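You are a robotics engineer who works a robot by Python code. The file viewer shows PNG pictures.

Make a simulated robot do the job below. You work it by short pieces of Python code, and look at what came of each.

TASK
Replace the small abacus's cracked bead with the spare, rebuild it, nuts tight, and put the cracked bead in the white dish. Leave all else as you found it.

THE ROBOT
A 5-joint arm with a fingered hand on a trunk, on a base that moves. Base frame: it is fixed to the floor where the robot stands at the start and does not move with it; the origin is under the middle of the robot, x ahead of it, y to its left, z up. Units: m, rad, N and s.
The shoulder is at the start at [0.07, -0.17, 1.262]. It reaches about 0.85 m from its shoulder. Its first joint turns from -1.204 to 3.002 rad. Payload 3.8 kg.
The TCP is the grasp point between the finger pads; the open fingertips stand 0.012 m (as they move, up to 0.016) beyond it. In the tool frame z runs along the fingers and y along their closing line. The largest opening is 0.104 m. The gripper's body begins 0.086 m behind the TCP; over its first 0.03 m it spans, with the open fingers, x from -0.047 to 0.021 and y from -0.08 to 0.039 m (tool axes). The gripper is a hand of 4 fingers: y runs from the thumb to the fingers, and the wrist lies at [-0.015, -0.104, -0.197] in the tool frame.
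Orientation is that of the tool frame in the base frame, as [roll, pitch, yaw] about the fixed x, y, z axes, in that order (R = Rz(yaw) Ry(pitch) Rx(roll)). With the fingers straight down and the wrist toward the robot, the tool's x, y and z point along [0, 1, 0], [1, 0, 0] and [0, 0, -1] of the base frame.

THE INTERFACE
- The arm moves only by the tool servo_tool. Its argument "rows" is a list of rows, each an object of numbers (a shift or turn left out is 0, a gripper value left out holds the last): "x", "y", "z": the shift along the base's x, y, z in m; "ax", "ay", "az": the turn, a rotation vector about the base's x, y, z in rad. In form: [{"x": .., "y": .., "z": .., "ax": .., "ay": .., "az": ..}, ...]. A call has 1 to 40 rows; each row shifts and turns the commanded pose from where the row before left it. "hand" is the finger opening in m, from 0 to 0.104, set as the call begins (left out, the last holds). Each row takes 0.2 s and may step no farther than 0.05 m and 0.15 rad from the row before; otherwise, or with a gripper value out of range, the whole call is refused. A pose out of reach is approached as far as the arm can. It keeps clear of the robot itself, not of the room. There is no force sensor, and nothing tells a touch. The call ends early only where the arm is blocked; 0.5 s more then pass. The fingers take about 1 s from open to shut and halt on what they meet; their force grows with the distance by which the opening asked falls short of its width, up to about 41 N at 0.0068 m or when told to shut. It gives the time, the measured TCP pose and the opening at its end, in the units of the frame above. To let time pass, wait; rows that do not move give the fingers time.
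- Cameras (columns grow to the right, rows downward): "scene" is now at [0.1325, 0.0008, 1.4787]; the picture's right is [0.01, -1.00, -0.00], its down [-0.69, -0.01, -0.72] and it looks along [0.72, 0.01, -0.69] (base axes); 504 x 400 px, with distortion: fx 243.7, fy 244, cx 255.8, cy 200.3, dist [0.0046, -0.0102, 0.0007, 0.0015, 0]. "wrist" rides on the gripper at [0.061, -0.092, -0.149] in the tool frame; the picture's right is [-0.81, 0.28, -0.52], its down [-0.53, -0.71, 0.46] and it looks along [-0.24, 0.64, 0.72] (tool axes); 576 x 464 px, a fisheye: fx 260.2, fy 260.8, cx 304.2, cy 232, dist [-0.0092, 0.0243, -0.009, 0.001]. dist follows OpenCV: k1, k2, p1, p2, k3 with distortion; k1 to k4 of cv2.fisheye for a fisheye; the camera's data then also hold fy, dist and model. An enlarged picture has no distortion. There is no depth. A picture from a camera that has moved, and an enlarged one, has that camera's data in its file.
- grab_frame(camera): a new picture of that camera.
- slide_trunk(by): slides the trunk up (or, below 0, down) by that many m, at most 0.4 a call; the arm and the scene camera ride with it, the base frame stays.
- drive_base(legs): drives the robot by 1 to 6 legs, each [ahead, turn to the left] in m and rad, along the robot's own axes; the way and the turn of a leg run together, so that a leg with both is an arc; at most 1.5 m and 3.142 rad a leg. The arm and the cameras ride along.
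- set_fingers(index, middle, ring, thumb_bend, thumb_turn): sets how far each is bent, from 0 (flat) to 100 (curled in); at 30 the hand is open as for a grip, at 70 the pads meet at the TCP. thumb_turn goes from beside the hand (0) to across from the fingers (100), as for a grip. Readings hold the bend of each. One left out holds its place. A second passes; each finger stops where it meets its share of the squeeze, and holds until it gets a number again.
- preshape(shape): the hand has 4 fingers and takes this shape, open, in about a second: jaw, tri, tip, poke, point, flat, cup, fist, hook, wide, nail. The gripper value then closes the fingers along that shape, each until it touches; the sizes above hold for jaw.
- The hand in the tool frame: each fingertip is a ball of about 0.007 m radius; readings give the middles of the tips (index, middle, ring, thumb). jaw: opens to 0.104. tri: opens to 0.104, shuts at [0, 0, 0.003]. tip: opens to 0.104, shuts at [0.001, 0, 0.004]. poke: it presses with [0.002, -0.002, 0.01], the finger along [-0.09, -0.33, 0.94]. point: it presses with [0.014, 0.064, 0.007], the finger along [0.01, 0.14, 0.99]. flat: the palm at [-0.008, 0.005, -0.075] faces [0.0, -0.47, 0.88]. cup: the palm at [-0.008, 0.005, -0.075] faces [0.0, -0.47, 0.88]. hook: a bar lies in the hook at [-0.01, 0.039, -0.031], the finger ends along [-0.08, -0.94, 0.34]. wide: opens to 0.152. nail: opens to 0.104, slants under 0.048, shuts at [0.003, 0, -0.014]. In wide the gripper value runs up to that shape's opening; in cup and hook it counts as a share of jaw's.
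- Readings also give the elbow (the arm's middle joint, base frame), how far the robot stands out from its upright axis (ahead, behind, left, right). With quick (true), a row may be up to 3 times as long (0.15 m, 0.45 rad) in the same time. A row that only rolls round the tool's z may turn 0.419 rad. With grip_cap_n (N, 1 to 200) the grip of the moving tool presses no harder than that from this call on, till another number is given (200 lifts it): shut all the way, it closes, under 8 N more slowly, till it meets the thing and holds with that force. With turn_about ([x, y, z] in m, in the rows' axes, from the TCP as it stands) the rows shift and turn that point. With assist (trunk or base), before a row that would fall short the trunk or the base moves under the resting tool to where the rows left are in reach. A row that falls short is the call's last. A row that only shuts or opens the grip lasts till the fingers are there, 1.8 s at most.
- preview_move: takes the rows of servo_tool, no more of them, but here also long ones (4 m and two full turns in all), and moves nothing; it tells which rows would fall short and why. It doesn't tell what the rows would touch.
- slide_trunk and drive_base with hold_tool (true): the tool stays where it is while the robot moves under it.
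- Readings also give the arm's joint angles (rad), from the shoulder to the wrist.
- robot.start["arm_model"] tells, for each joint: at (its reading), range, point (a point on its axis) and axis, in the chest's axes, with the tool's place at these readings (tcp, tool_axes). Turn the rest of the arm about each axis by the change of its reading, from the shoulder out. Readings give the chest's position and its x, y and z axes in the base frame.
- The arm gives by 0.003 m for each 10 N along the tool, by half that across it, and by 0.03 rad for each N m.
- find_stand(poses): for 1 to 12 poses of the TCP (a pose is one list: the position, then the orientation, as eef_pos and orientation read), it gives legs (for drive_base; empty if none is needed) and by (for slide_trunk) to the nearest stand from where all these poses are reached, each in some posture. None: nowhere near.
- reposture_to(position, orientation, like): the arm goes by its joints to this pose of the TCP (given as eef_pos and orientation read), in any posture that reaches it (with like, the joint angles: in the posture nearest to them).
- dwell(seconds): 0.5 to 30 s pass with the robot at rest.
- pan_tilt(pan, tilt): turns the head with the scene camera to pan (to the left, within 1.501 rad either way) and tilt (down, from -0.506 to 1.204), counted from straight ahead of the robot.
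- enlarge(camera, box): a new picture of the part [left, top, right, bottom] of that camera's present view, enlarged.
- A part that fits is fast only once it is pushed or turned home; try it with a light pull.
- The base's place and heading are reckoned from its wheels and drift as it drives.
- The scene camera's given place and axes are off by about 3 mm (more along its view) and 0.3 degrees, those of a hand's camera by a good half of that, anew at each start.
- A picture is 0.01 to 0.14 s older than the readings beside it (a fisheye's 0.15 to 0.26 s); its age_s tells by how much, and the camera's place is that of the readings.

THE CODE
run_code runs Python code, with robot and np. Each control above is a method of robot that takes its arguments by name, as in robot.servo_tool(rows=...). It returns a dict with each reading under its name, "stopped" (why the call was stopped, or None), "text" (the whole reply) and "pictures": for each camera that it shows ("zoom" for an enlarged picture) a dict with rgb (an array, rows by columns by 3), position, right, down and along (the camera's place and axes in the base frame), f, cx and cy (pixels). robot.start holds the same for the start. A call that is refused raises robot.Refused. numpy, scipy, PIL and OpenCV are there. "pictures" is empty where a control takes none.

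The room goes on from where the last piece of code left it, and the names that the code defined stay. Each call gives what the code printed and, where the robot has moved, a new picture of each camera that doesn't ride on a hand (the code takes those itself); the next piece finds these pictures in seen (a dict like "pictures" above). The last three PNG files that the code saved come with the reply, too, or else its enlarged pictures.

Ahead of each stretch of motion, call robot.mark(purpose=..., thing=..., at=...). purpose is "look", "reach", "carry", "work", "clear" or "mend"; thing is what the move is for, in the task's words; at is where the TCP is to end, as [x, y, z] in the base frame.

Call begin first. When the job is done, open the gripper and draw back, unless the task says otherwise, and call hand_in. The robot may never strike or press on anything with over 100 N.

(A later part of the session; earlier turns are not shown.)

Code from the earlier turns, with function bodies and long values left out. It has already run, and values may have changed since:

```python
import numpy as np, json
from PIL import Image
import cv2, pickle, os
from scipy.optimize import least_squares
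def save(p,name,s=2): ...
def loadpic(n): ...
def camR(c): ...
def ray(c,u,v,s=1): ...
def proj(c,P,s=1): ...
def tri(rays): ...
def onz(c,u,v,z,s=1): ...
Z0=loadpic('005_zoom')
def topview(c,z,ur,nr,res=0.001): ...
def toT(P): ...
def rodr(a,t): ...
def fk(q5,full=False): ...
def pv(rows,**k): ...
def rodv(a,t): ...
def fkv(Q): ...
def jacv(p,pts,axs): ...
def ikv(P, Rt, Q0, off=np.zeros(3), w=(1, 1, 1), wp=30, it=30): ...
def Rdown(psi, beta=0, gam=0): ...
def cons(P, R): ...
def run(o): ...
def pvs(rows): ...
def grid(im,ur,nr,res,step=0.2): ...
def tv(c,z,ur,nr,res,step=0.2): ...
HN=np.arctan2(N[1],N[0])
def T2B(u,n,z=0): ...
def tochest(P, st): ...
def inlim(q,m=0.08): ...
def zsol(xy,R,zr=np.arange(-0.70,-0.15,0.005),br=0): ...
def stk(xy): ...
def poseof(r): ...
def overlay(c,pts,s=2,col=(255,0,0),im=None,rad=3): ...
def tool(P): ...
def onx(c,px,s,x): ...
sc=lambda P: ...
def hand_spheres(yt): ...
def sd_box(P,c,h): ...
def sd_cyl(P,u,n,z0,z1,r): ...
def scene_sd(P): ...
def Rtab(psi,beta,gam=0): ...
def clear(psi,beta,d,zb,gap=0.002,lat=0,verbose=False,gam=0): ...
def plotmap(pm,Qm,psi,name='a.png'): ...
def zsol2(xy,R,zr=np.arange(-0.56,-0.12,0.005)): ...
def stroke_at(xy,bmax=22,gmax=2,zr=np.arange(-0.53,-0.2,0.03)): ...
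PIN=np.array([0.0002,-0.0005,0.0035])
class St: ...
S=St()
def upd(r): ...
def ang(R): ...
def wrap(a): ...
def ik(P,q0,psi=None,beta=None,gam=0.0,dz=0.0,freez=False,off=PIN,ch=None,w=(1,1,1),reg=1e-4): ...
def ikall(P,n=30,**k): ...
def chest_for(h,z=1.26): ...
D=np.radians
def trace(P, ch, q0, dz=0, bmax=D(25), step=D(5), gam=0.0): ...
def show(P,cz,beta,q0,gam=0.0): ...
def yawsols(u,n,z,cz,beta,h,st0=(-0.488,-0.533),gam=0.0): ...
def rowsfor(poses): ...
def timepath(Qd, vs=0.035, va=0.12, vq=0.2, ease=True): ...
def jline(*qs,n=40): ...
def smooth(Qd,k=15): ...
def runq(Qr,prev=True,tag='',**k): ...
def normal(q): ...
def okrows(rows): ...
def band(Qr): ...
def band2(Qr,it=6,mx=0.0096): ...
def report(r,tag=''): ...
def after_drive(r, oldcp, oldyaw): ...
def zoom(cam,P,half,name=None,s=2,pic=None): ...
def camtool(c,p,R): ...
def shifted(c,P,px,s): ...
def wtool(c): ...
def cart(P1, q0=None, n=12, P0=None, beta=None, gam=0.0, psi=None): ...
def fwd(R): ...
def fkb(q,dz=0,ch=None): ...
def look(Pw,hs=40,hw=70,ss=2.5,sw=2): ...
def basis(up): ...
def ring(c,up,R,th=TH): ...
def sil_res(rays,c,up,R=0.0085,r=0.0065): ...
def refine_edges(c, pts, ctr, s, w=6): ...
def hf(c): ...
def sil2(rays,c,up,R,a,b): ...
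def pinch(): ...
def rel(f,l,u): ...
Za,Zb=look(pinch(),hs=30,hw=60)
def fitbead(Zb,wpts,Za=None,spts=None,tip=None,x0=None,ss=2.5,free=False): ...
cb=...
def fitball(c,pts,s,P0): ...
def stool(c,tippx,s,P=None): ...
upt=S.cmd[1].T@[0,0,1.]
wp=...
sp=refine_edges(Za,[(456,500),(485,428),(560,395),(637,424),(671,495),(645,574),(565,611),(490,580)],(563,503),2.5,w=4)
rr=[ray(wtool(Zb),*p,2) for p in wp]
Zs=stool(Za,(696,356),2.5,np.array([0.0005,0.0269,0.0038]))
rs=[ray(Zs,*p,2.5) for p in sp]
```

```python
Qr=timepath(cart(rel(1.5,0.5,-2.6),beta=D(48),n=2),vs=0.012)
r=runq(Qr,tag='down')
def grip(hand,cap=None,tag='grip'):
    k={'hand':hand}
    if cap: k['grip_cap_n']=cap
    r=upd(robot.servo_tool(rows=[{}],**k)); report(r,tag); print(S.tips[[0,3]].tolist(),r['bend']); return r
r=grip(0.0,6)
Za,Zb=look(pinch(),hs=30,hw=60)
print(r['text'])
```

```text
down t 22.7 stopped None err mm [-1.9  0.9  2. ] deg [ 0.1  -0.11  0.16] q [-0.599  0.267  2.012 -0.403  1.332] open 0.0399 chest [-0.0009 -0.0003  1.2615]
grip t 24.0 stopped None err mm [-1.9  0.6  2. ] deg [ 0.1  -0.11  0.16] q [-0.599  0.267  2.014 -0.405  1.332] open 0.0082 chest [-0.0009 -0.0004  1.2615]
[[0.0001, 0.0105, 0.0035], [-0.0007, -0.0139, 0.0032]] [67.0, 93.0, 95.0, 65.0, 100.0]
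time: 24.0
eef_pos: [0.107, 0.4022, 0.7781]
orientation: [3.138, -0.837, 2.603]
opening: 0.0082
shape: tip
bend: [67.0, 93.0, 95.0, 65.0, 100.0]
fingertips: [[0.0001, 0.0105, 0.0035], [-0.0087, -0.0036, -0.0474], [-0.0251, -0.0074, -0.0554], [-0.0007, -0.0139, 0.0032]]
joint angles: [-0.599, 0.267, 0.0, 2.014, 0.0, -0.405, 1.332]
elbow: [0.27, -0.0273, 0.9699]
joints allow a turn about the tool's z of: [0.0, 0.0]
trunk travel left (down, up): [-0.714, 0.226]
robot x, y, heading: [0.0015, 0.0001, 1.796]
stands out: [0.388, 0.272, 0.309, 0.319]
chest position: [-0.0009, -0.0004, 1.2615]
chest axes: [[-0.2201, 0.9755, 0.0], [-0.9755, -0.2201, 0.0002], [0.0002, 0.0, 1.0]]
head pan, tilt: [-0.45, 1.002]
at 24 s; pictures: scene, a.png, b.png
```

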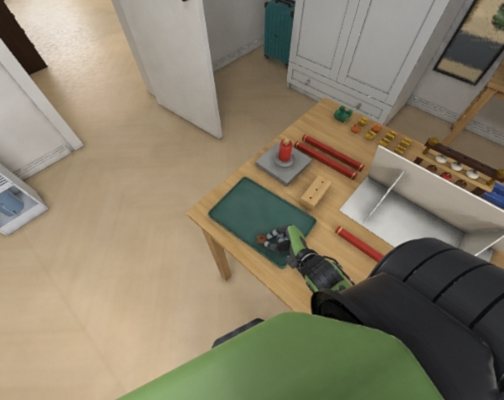

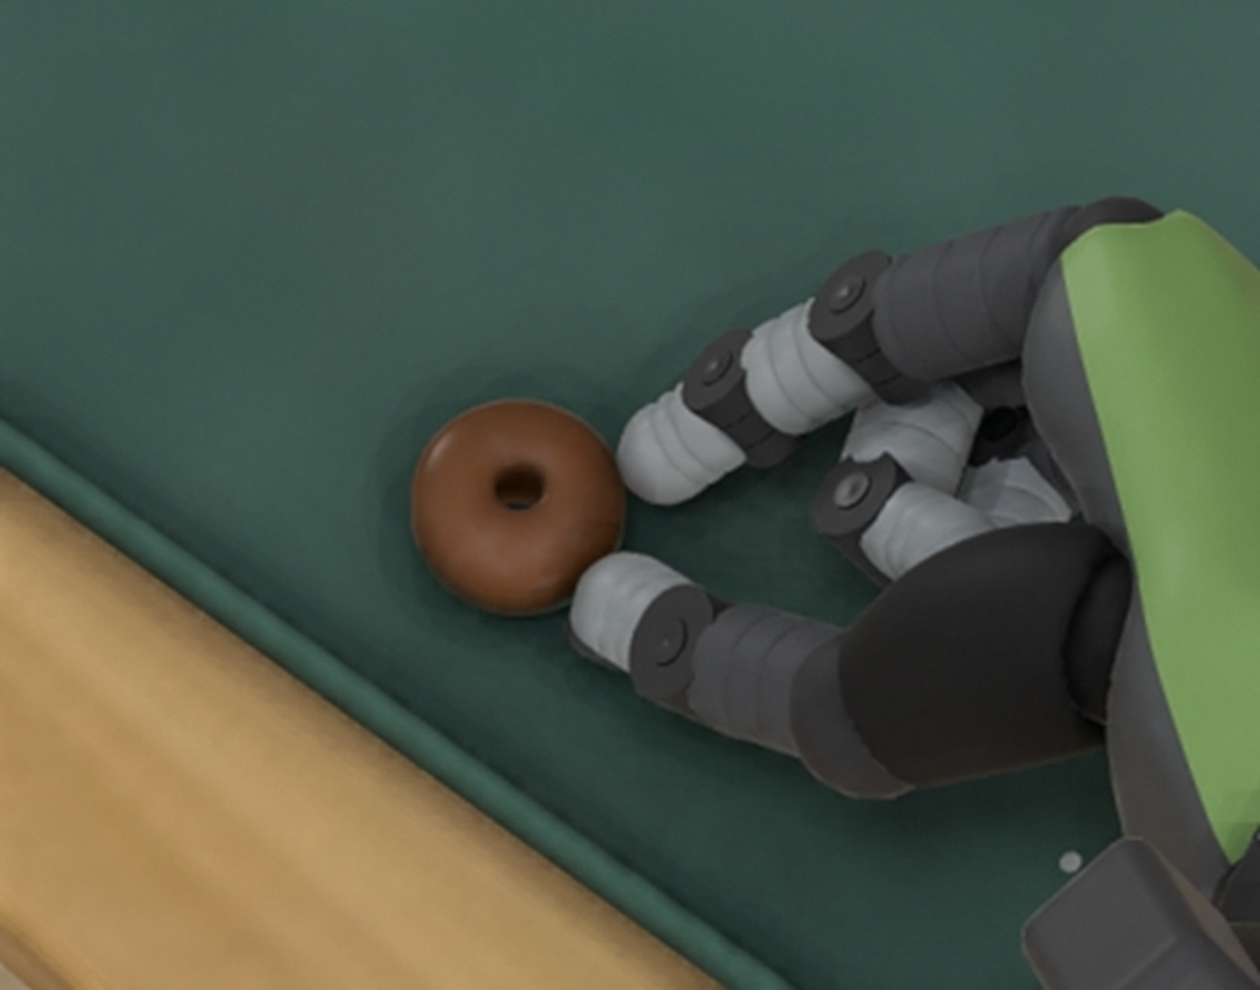

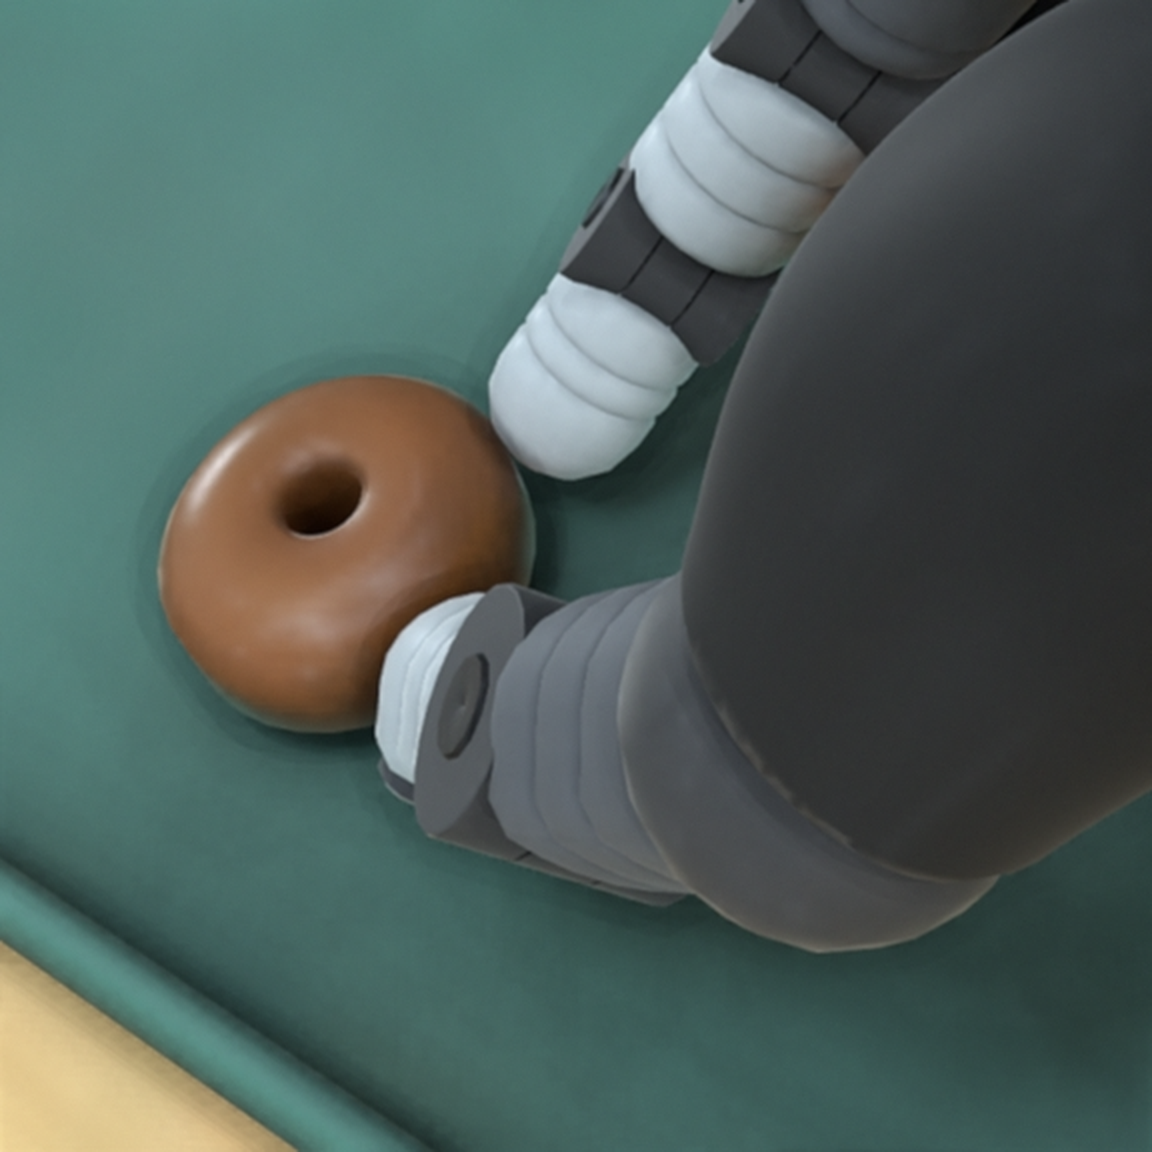

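```python
def fitb(Zb,wpts,Za=None,spts=None,tip=None,x0=None,ss=2.5,Rb=0.0157,up=None):
    upt=S.cmd[1].T@[0,0,1.] if up is None else up
    x0=PIN if x0 is None else x0
    wp=refine_edges(Zb,wpts,proj(wtool(Zb),x0,2)[0] if False else np.mean(wpts,0),2,w=4); rr=[ray(wtool(Zb),*p,2) for p in wp]; rs=[]
    s_=least_squares(lambda x:sil2(rr,x,upt,Rb-0.0068,0.0068,0.0078)*1000,x0,x_scale=0.001); print('wrist',hf(s_.x),np.abs(s_.fun).max().round(2)); out=s_.x
    if Za is not None:
        sp=refine_edges(Za,spts,np.mean(spts,0),ss,w=4); P=S.tips[0].copy(); P[0]=0.0005; Zs=stool(Za,tip,ss,P); rs=[ray(Zs,*p,ss) for p in sp]
        s_=least_squares(lambda x:sil2(rr+rs,x[:3],upt,x[3]-0.0068,0.0068,0.0078)*1000,np.r_[out,Rb],x_scale=0.001); print('both',hf(s_.x[:3]),s_.x[3:],np.abs(s_.fun).max().round(2)); out=s_.x[:3]
    return out
Zs=stool(Za,(665,458),2.5)
print(fitball(Zs,[(635,415),(621,440),(618,465),(628,488),(648,502),(672,505),(695,496)],2.5,S.tips[0]))
print(fitball(wtool(Zb),[(500,355),(489,385),(495,425),(515,458),(545,476),(580,478),(615,465),(640,440)],2,S.tips[0]))
cb=fitb(Zb,[(158,570),(178,490),(235,428),(305,386),(378,375),(450,395),(528,490),(536,545),(360,728),(310,730),(245,707),(185,645)],Za,[(412,505),(440,432),(515,399),(590,425),(555,607),(520,616),(447,587)],(666,457))
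for k,px,x in [('iPIP',(845,293),0.0123),('iDIP',(713,368),0.0085),('tIP',(668,640),0.0102),('tMCP',(850,715),0.0),('tmeta',(950,655),0.0)]:
    o,d=ray(Zs,*px,2.5); print(k,o+d*(x-o[0])/d[0])
```

```text
(array([0.0003, 0.0109, 0.0034]), np.float64(0.007165017855604164), array([665.5776, 454.6199]), array([ 0.12, -0.19,  0.06, -0.02,  0.05,  0.06, -0.08]))
(array([0.0015, 0.0122, 0.0029]), np.float64(0.0070050146101138045), array([571.2937, 394.1805]), array([-0.1 ,  0.1 ,  0.03,  0.  , -0.02, -0.04, -0.04,  0.07]))
wrist [16.6155 -2.6967 -1.1565] 0.47
both [18.3941 -1.0738 -4.0119] [0.016] 0.58
iPIP [ 0.0123  0.0271 -0.0344]
iDIP [ 0.0085  0.0195 -0.0093]
tIP [ 0.0102 -0.0258 -0.0195]
tMCP [-0.     -0.0329 -0.0468]
tmeta [ 0.     -0.0245 -0.0613]
at 24 s; pictures: none, as the robot has not moved
```

```python
def hand_spheres(yt,ext=None):
    d=0.030-yt
    ch=[[((0.0005,yt,0.0036),.007),((0.0005,0.039-1.0*d,-0.0095),.008),((0.003,0.0415-0.75*d,-0.035),.0095),((0.008,0.028,-0.077),.012)],
        [((0,-yt-0.001,0.003),.008),((0,-0.0405+0.82*d,-0.0195),.0095),((0,-0.041+0.45*d,-0.047),.012),((0,-0.0275+0.15*d,-0.065),.018),((0,-0.018,-0.09),.018)],
        [((0.006,0.02,-0.088),.015),((0.003,-0.045,-0.128),.018)],[((-0.032,0.02,-0.088),.015),((-0.028,-0.045,-0.128),.017)],[((-0.013,0.02,-0.088),.016),((-0.013,-0.045,-0.128),.022)],
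        [((-0.015,-0.065,-0.145),.04),((-0.015,-0.104,-0.197),.048)],[((0.02,-0.075,-0.155),.012),((0.063,-0.098,-0.157),.02)]]
    if ext is None: ch+=[[((-0.009,-0.004,-0.047),.007),((-0.009,0.002,-0.034),.0085),((-0.010,0.026,-0.035),.0105),((-0.011,0.03,-0.078),.012)],
        [((-0.025,-0.007,-0.055),.007),((-0.027,-0.001,-0.04),.0085),((-0.03,0.022,-0.040),.0105),((-0.032,0.026,-0.08),.012)]]
    else:
        e=ext-0.03
        ch+=[[((-0.011,ext,0.004),.007),((-0.011,0.039+0.8*e,-0.01),.008),((-0.011,0.0415+0.55*e,-0.036),.0095),((-0.011,0.03,-0.078),.012)],
             [((-0.028,ext,0.0),.007),((-0.029,0.038+0.8*e,-0.013),.008),((-0.03,0.04+0.55*e,-0.038),.0095),((-0.032,0.026,-0.08),.012)]]
    out=[]
    for ci,c in enumerate(ch):
        for (a,ra),(b,rb) in zip(c[:-1],c[1:]):
            for t in np.linspace(0,1,7): out.append([*(np.array(a)*(1-t)+np.array(b)*t),ra*(1-t)+rb*t,ci])
    return np.array(out)
ZB0=0.793
def scene_sd(P,rod=True):
    o={'postL':sd_box(P,np.array([-0.0925,0,ZB0+0.04]),np.array([0.009,0.01,0.041])),'studL':sd_cyl(P,-0.0925,0,0.87,ZB0+0.123,0.006),'pinL':sd_cyl(P,-0.0925,0,0.87,ZB0+0.148,0.003),
       'stackM':sd_cyl(P,0,0,ZB0,ZB0+0.061,0.0157),'rodM':sd_cyl(P,0,0,0.8,ZB0+0.131,0.0025),
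       'stackR':sd_cyl(P,0.045,0,ZB0,ZB0+0.061,0.0157),'rodR':sd_cyl(P,0.045,0,0.8,ZB0+0.131,0.0025),'studR':sd_cyl(P,0.0925,0,0.8,ZB0+0.148,0.01),
       'base':sd_box(P,np.array([0,0,ZB0-0.011]),np.array([0.108,0.021,0.011])),'plate':sd_box(P,np.array([0,0,ZB0-0.026]),np.array([0.112,0.043,0.004])),'table':P[...,2]-(ZB0-0.03),
       'green':sd_box(P,np.array([-0.135,-0.088,ZB0-0.017]),np.array([0.115,0.012,0.013])),'yellow':sd_box(P,np.array([-0.175,-0.177,ZB0-0.02]),np.array([0.02,0.02,0.012])),
       'screen':sd_box(P,np.array([-0.4,0.2,0.85]),np.array([0.22,0.015,0.13])),'fin':sd_box(P,np.array([-0.275,0.12,0.82]),np.array([0.01,0.09,0.08]))}
    if rod: o['rodL']=sd_cyl(P,-0.045,0,0.8,ZB0+0.131,0.0025)
    return o
def clear(psi,beta,k,d=0.0,gap=0.002,ext=None,rod=True,gam=0):
    S_=hand_spheres(np.sqrt(0.0228**2-d**2)+gap,ext); R=Rdown(psi,beta,gam)
    f_=np.cross([0,0,1.],R[:,1])*np.sign(beta+1e-9); f_/=np.linalg.norm(f_)
    P=np.array([-0.045,0,ZB0+0.0078+0.0156*k+0.0005])-d*f_+(S_[:,:3]-PIN)@R.T
    o={k_:(v-S_[:,3]) for k_,v in scene_sd(P,rod).items()}
    o['base']=o['base'][(S_[:,2]<-0.005)|(S_[:,4]>1)]
    return {k_:round(float(v.min())*1000,1) for k_,v in o.items()}
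for rod in (True,False):
  for ext in (None,0.06):
    for k in (0,3):
        res=[]
        for ps in range(-180,180,10):
            for b in list(range(-80,81,10))+[-5,5]:
                m=clear(D(ps),D(b),k,ext=ext,rod=rod); res.append((min(m.values()),ps,b,min(m,key=m.get)))
        res.sort(reverse=True); print('rod',rod,'ext',ext,'bead',k,res[:9])
```

```text
rod True ext None bead 0 [(-6.2, -180, 80, 'stackM'), (-6.3, -180, 70, 'stackM'), (-6.4, 100, -60, 'postL'), (-6.4, -180, -70, 'stackM'), (-6.5, -10, 70, 'postL'), (-6.7, -180, 60, 'stackM'), (-6.8, 170, -60, 'postL'), (-6.8, -180, -60, 'stackM'), (-6.9, -170, 70, 'postL')]
rod True ext None bead 3 [(4.5, 120, 10, 'rodM'), (2.0, 110, 10, 'rodM'), (1.7, 140, 5, 'rodL'), (1.7, 130, 5, 'rodL'), (1.7, 120, 5, 'rodL'), (1.7, 110, 5, 'rodL'), (1.7, 100, 5, 'rodL'), (1.7, 90, 5, 'rodL'), (1.7, -40, 5, 'rodL')]
rod True ext 0.06 bead 0 [(2.3, 100, -70, 'postL'), (0.6, -100, 60, 'postL'), (-0.7, -100, 70, 'fin'), (-2.5, 90, -60, 'postL'), (-2.7, -100, 50, 'postL'), (-4.9, -90, 50, 'postL'), (-5.7, 100, -60, 'postL'), (-6.2, 110, -70, 'yellow'), (-6.4, -180, -70, 'stackM')]
rod True ext 0.06 bead 3 [(5.9, 110, 10, 'rodL'), (5.9, 100, 10, 'rodL'), (5.7, 100, -10, 'rodL'), (5.7, 90, -10, 'rodL'), (5.7, 80, -10, 'rodL'), (5.7, 70, -10, 'rodL'), (5.7, -70, -10, 'rodL'), (5.7, -80, -10, 'rodL'), (5.7, -90, -10, 'rodL')]
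rod False ext None bead 0 [(4.5, -80, -5, 'studL'), (4.2, -90, -5, 'postL'), (4.1, -80, -10, 'rodM'), (3.6, -90, -10, 'rodM'), (2.8, -70, -10, 'rodM'), (2.6, -70, -5, 'studL'), (2.1, -100, -10, 'rodM'), (1.9, 100, -10, 'stackM'), (1.6, 110, -10, 'postL')]
rod False ext None bead 3 [(13.1, 110, -5, 'rodM'), (13.0, -90, -10, 'studL'), (12.0, -70, -5, 'studL'), (12.0, -80, -10, 'rodM'), (11.6, 120, 0, 'rodM'), (11.2, 100, -5, 'rodM'), (10.7, -60, -5, 'rodM'), (10.6, -100, -10, 'studL'), (10.2, 130, 0, 'stackM')]
rod False ext 0.06 bead 0 [(5.5, 100, -5, 'rodM'), (5.3, 90, -5, 'rodM'), (4.5, -80, -5, 'studL'), (4.2, -90, -5, 'studL'), (4.1, -80, -10, 'rodM'), (3.7, 110, -5, 'rodM'), (3.7, 80, -5, 'rodM'), (3.6, -90, -10, 'rodM'), (3.1, 100, -10, 'studL')]
rod False ext 0.06 bead 3 [(17.3, 110, 0, 'rodM'), (16.6, 90, -5, 'pinL'), (15.1, 120, 0, 'stackM'), (14.8, 100, -5, 'pinL'), (14.3, -90, -10, 'rodM'), (14.0, 100, 0, 'rodM'), (13.2, 110, -5, 'pinL'), (13.0, 80, -5, 'rodM'), (12.8, 110, 5, 'rodM')]
at 24 s; pictures: none, as the robot has not moved
```

```python
robot.mark(purpose='mend',thing='spare bead',at=[float(x) for x in rel(16,-1.5,-2)])
r=grip(0.042)
Qr=timepath(cart(rel(16.5,-1.5,-1.8),beta=D(48),n=3),vs=0.012)
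r=runq(Qr,tag='fwd')
r=grip(0.0,5)
Za,Zb=look(pinch(),hs=30,hw=60); Zb_g=Zb
```

```text
grip t 24.9 stopped None err mm [-1.9  0.6  2.1] deg [ 0.1  -0.11  0.16] q [-0.599  0.267  2.014 -0.405  1.332] open 0.041 chest [-0.0009 -0.0004  1.2615]
[[0.0007, 0.0279, 0.004], [0.0002, -0.0297, 0.0034]] [53.0, 93.0, 95.0, 55.0, 100.0]
fwd t 25.8 stopped None err mm [-0.3 -0.5  0.7] deg [ 0.26 -0.14  0.24] q [-0.564  0.201  2.002 -0.428  1.271] open 0.0412 chest [-0.0009 -0.0007  1.2615]
grip t 27.3 stopped None err mm [-0.1 -0.8  0.6] deg [ 0.26 -0.14  0.24] q [-0.564  0.201  2.002 -0.428  1.272] open 0.0221 chest [-0.001  -0.0006  1.2615]
[[0.0008, 0.0188, 0.0036], [0.0011, -0.0211, 0.0034]] [60.0, 96.0, 98.0, 61.0, 100.0]
at 27 s; pictures: scene, a.png, b.png
```

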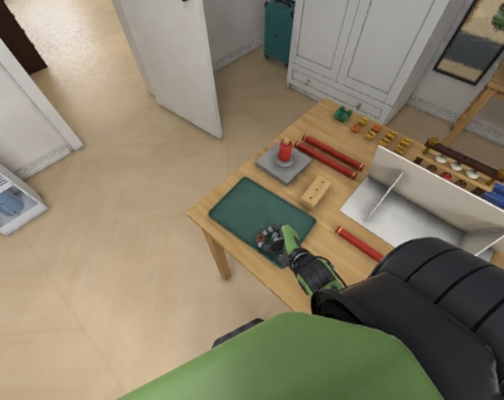

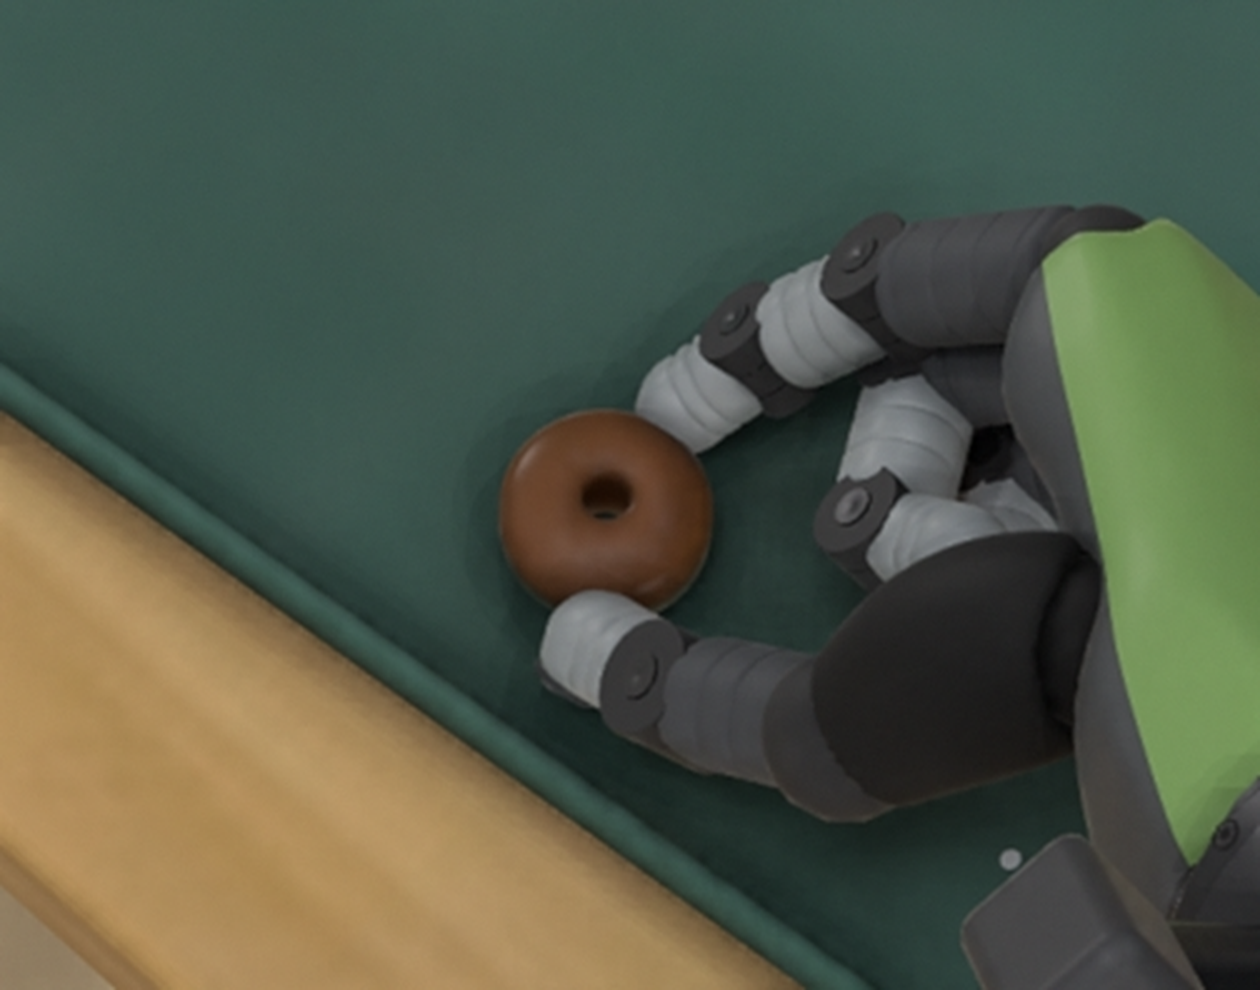

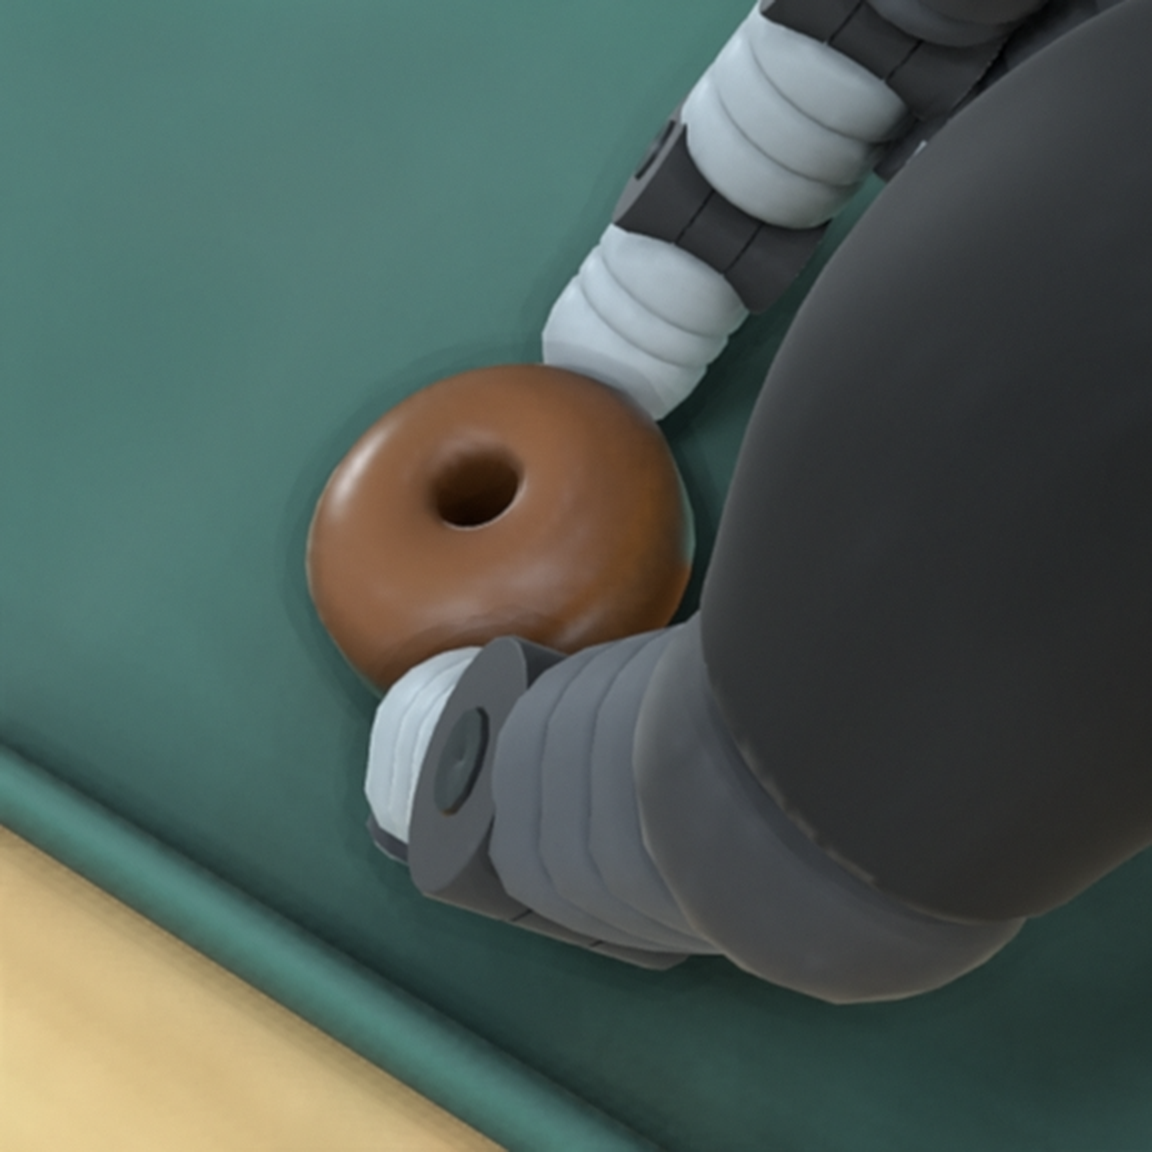

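```python
cb=fitb(Zb,[(306,555),(325,485),(378,420),(450,376),(520,363),(665,440),(690,505),(692,565),(322,625),(355,672)],Za,[(499,510),(525,442),(600,407),(712,505),(695,572),(525,582)],(683,405))
robot.mark(purpose='carry',thing='spare bead',at=[float(x) for x in T2B(0.06,-0.18,0.775)])
Qr=timepath(cart(rel(0,0,12),beta=D(48),n=3),vs=0.008)
r=runq(Qr,tag='lift'); print(S.tips[[0,3]].tolist())
Za,Zb=look(pinch(),hs=30,hw=60)
```

```text
wrist [ 5.0486 -1.3421  1.1958] 0.39
both [ 5.5485 -0.6458  0.3654] [0.0157] 0.46
lift t 28.2 stopped None err mm [-1.4 -1.3  0.2] deg [ 0.19 -0.17  0.05] q [-0.574  0.213  2.049 -0.468  1.283] open 0.021 chest [-0.0009 -0.0004  1.2614]
[[0.0002, 0.0186, 0.0043], [-0.0003, -0.0214, 0.0028]]
at 28 s; pictures: scene, a.png, b.png
```

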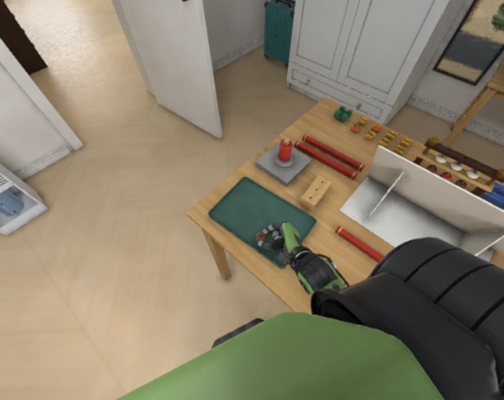

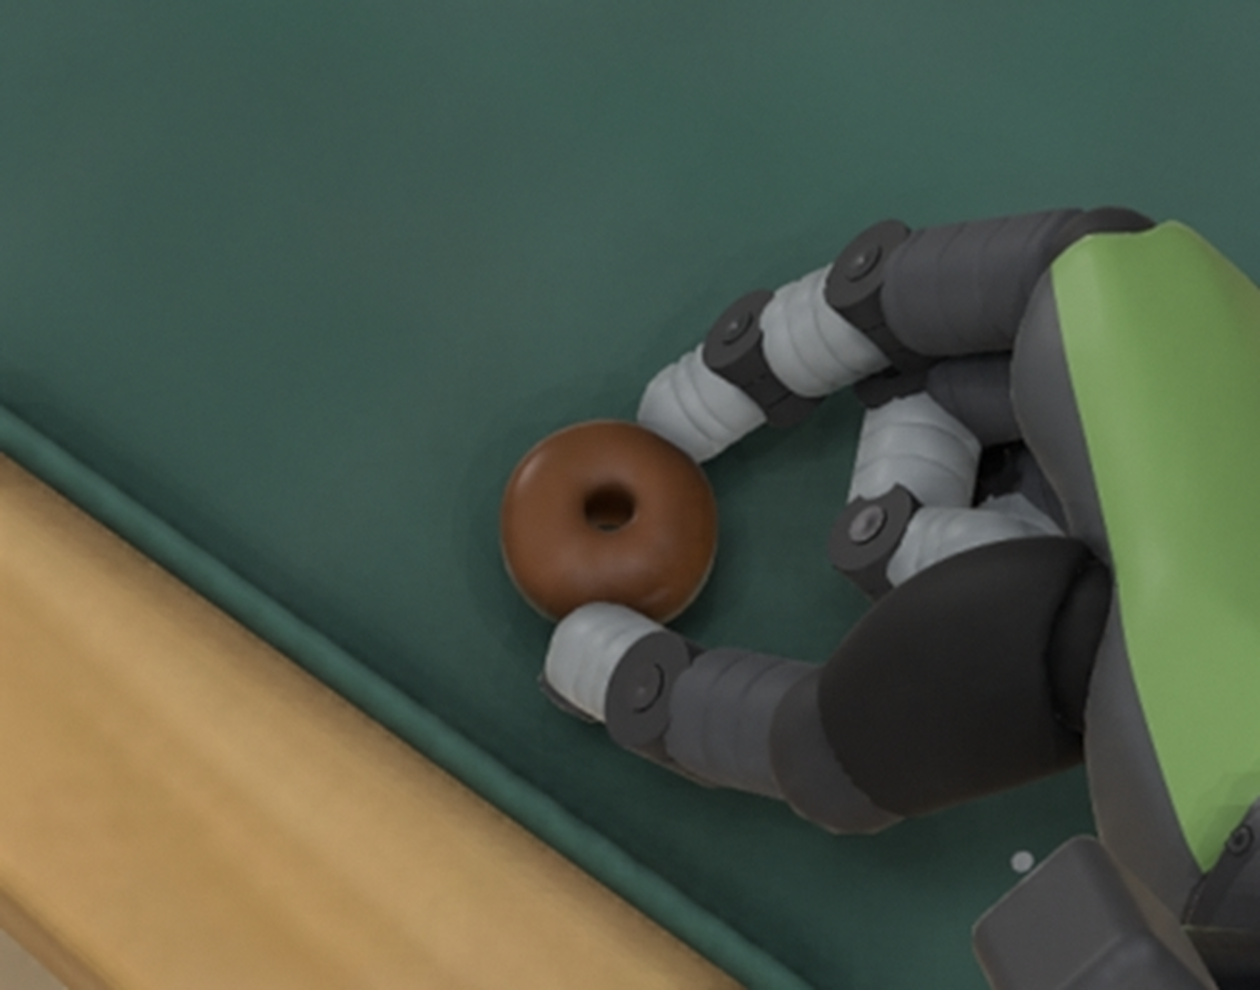

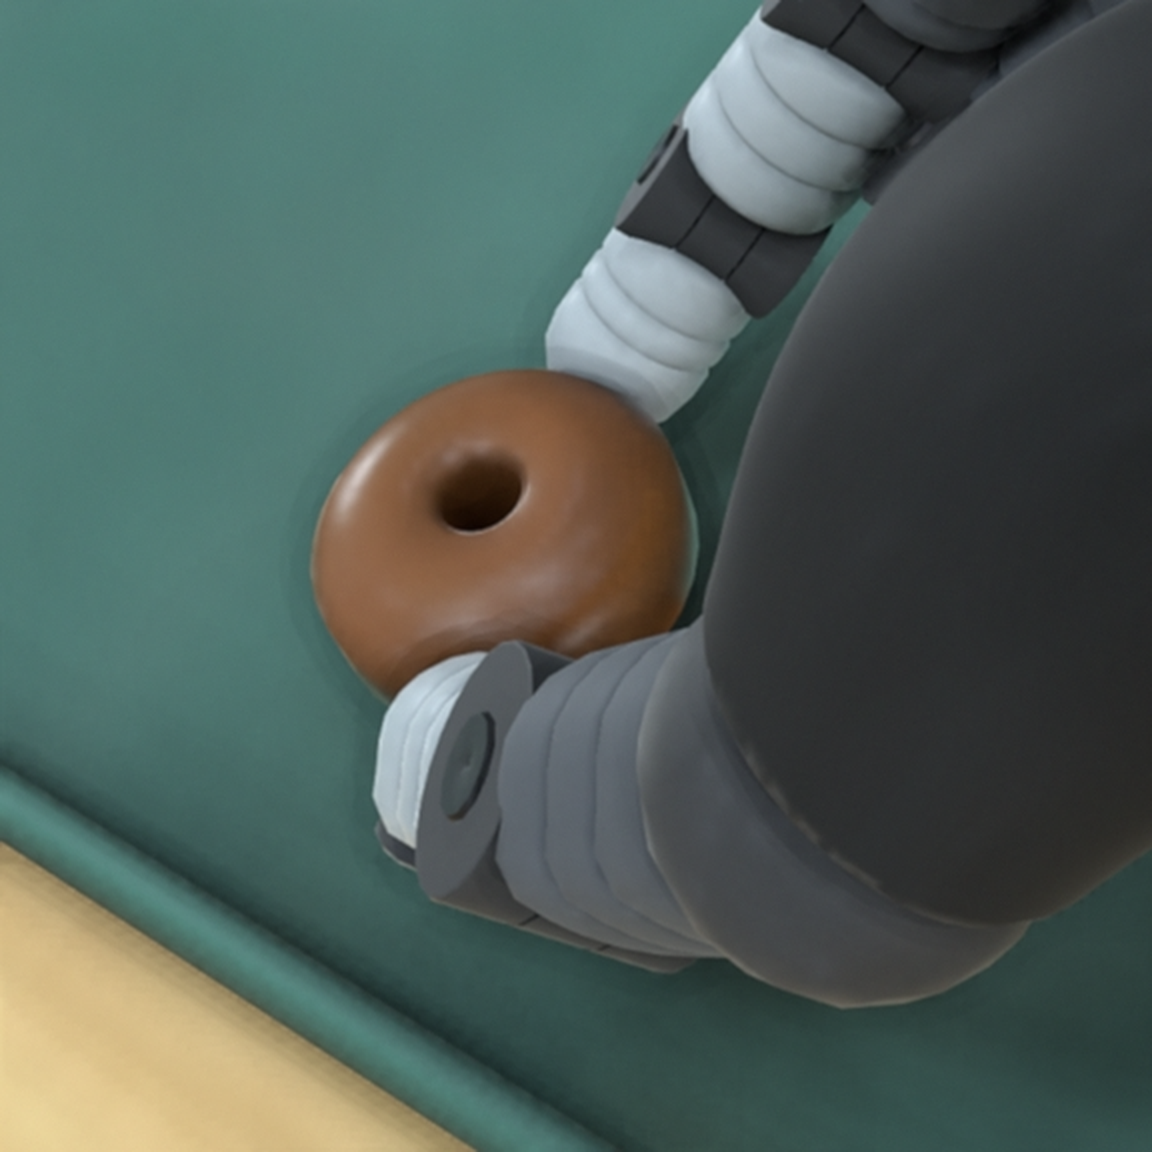

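```python
WB=[235,225,355,345]
def wz(box=None,name=None,s=2):
    z=robot.enlarge(camera='wrist',box=box or WB)['pictures']['zoom']
    if name: save(z,name,s)
    return z
z1=wz(); r=upd(robot.dwell(seconds=2.5)); z2=wz(); print(S.open,S.tips)
def flow(z1,z2,box):
    x0,y0,x1,y1=box; a=cv2.cvtColor(z1['rgb'],cv2.COLOR_RGB2GRAY).astype(np.float32); b=cv2.cvtColor(z2['rgb'],cv2.COLOR_RGB2GRAY).astype(np.float32)
    M=np.float32([[1,0,x0],[0,1,y0]]); cc,M=cv2.findTransformECC(a[y0:y1,x0:x1],b,M,cv2.MOTION_TRANSLATION,(3,100,1e-6),None,3); return M[:,2]-[x0,y0],cc
Image.fromarray(np.hstack([z1['rgb'],z2['rgb']])).save('a.png')
c=proj(wtool(z1),cb)[0].astype(int); print(c,flow(z1,z2,[c[0]-50,c[1]-60,c[0]+40,c[1]+10]))
```

```text
0.021 [[ 0.0002  0.0186  0.0043]
 [-0.0074 -0.0039 -0.0523]
 [-0.0245 -0.0053 -0.0619]
 [-0.0003 -0.0214  0.0028]]
[275 251] (array([-0.1333, -0.0149]), 0.9995877099302425)
at 31 s; pictures: scene, a.png
```

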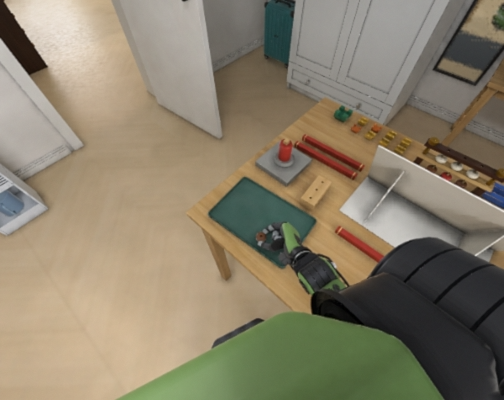

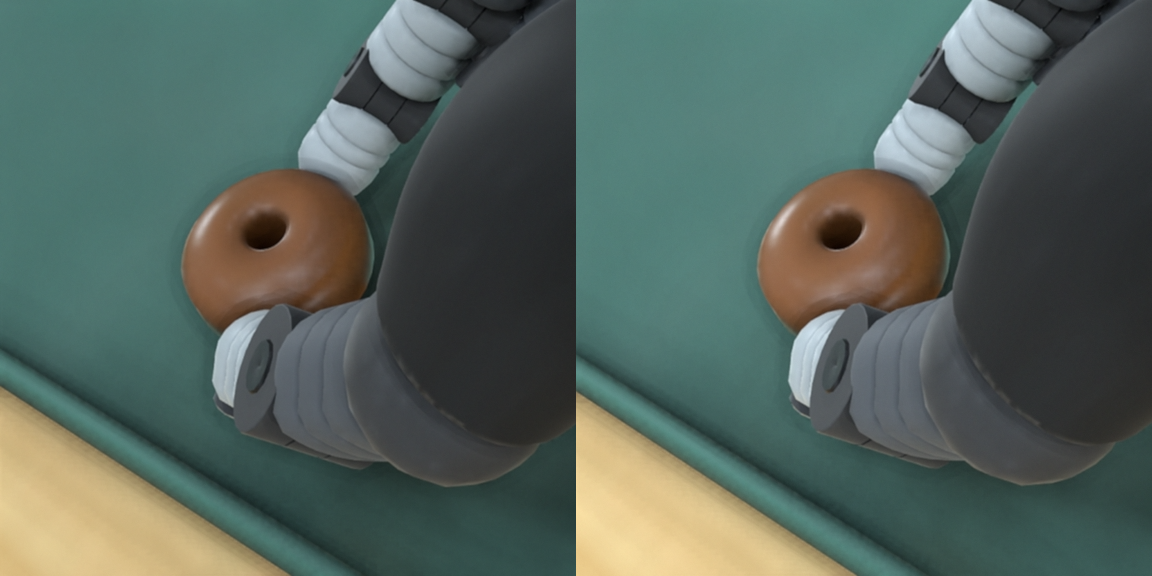

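```python
Qr=timepath(cart(rel(0,0,65),beta=D(48)),vs=0.025,va=0.08,vq=0.12)
r=runq(Qr,tag='lift')
def drive(legs):
    r=upd(robot.drive_base(legs=legs))
    S.nom=(np.r_[S.cp[:2],S.nom[0][2]],rodr(np.array([0,0,1.]),np.arctan2(S.cR[1,0],S.cR[0,0]))); S.cmd=fkb(S.qc); report(r,'drive'); print(r['robot x, y, heading']); return r
yaw=np.arctan2(S.cR[1,0],S.cR[0,0])
r=drive([[0,float(HN+D(11)-yaw)]])
robot.pan_tilt(pan=-0.72,tilt=0.85)
z2=wz(); print(flow(z1,z2,[c[0]-50,c[1]-60,c[0]+40,c[1]+10]))
SA=robot.grab_frame(camera='scene')['pictures']['scene']
ZA=zoom('scene',T2B(0,0,0.86),55,'a.png',3,pic=SA)
W2=robot.grab_frame(camera='wrist')['pictures']['wrist']; save(W2,'b.png',2)
print(np.degrees(np.arctan2(S.cR[1,0],S.cR[0,0])-HN))
```

```text
lift t 32.0 stopped None err mm [-0.7 -0.8 -0.5] deg [-0.14  0.03 -0.1 ] q [-0.593  0.291  2.279 -0.677  1.36 ] open 0.0215 chest [-0.0009 -0.0003  1.2614]
drive t 34.8 stopped None err mm [-0.5  2.6 -0.1] deg [-0.    0.18 -0.08] q [-0.595  0.291  2.279 -0.677  1.361] open 0.0215 chest [-0.001  -0.0003  1.2615]
[-0.0002, 0.0027, 0.866]
(array([-0.1811, -0.0833]), 0.9607755746609351)
10.020168695473517
at 36 s; pictures: scene, a.png, b.png
```

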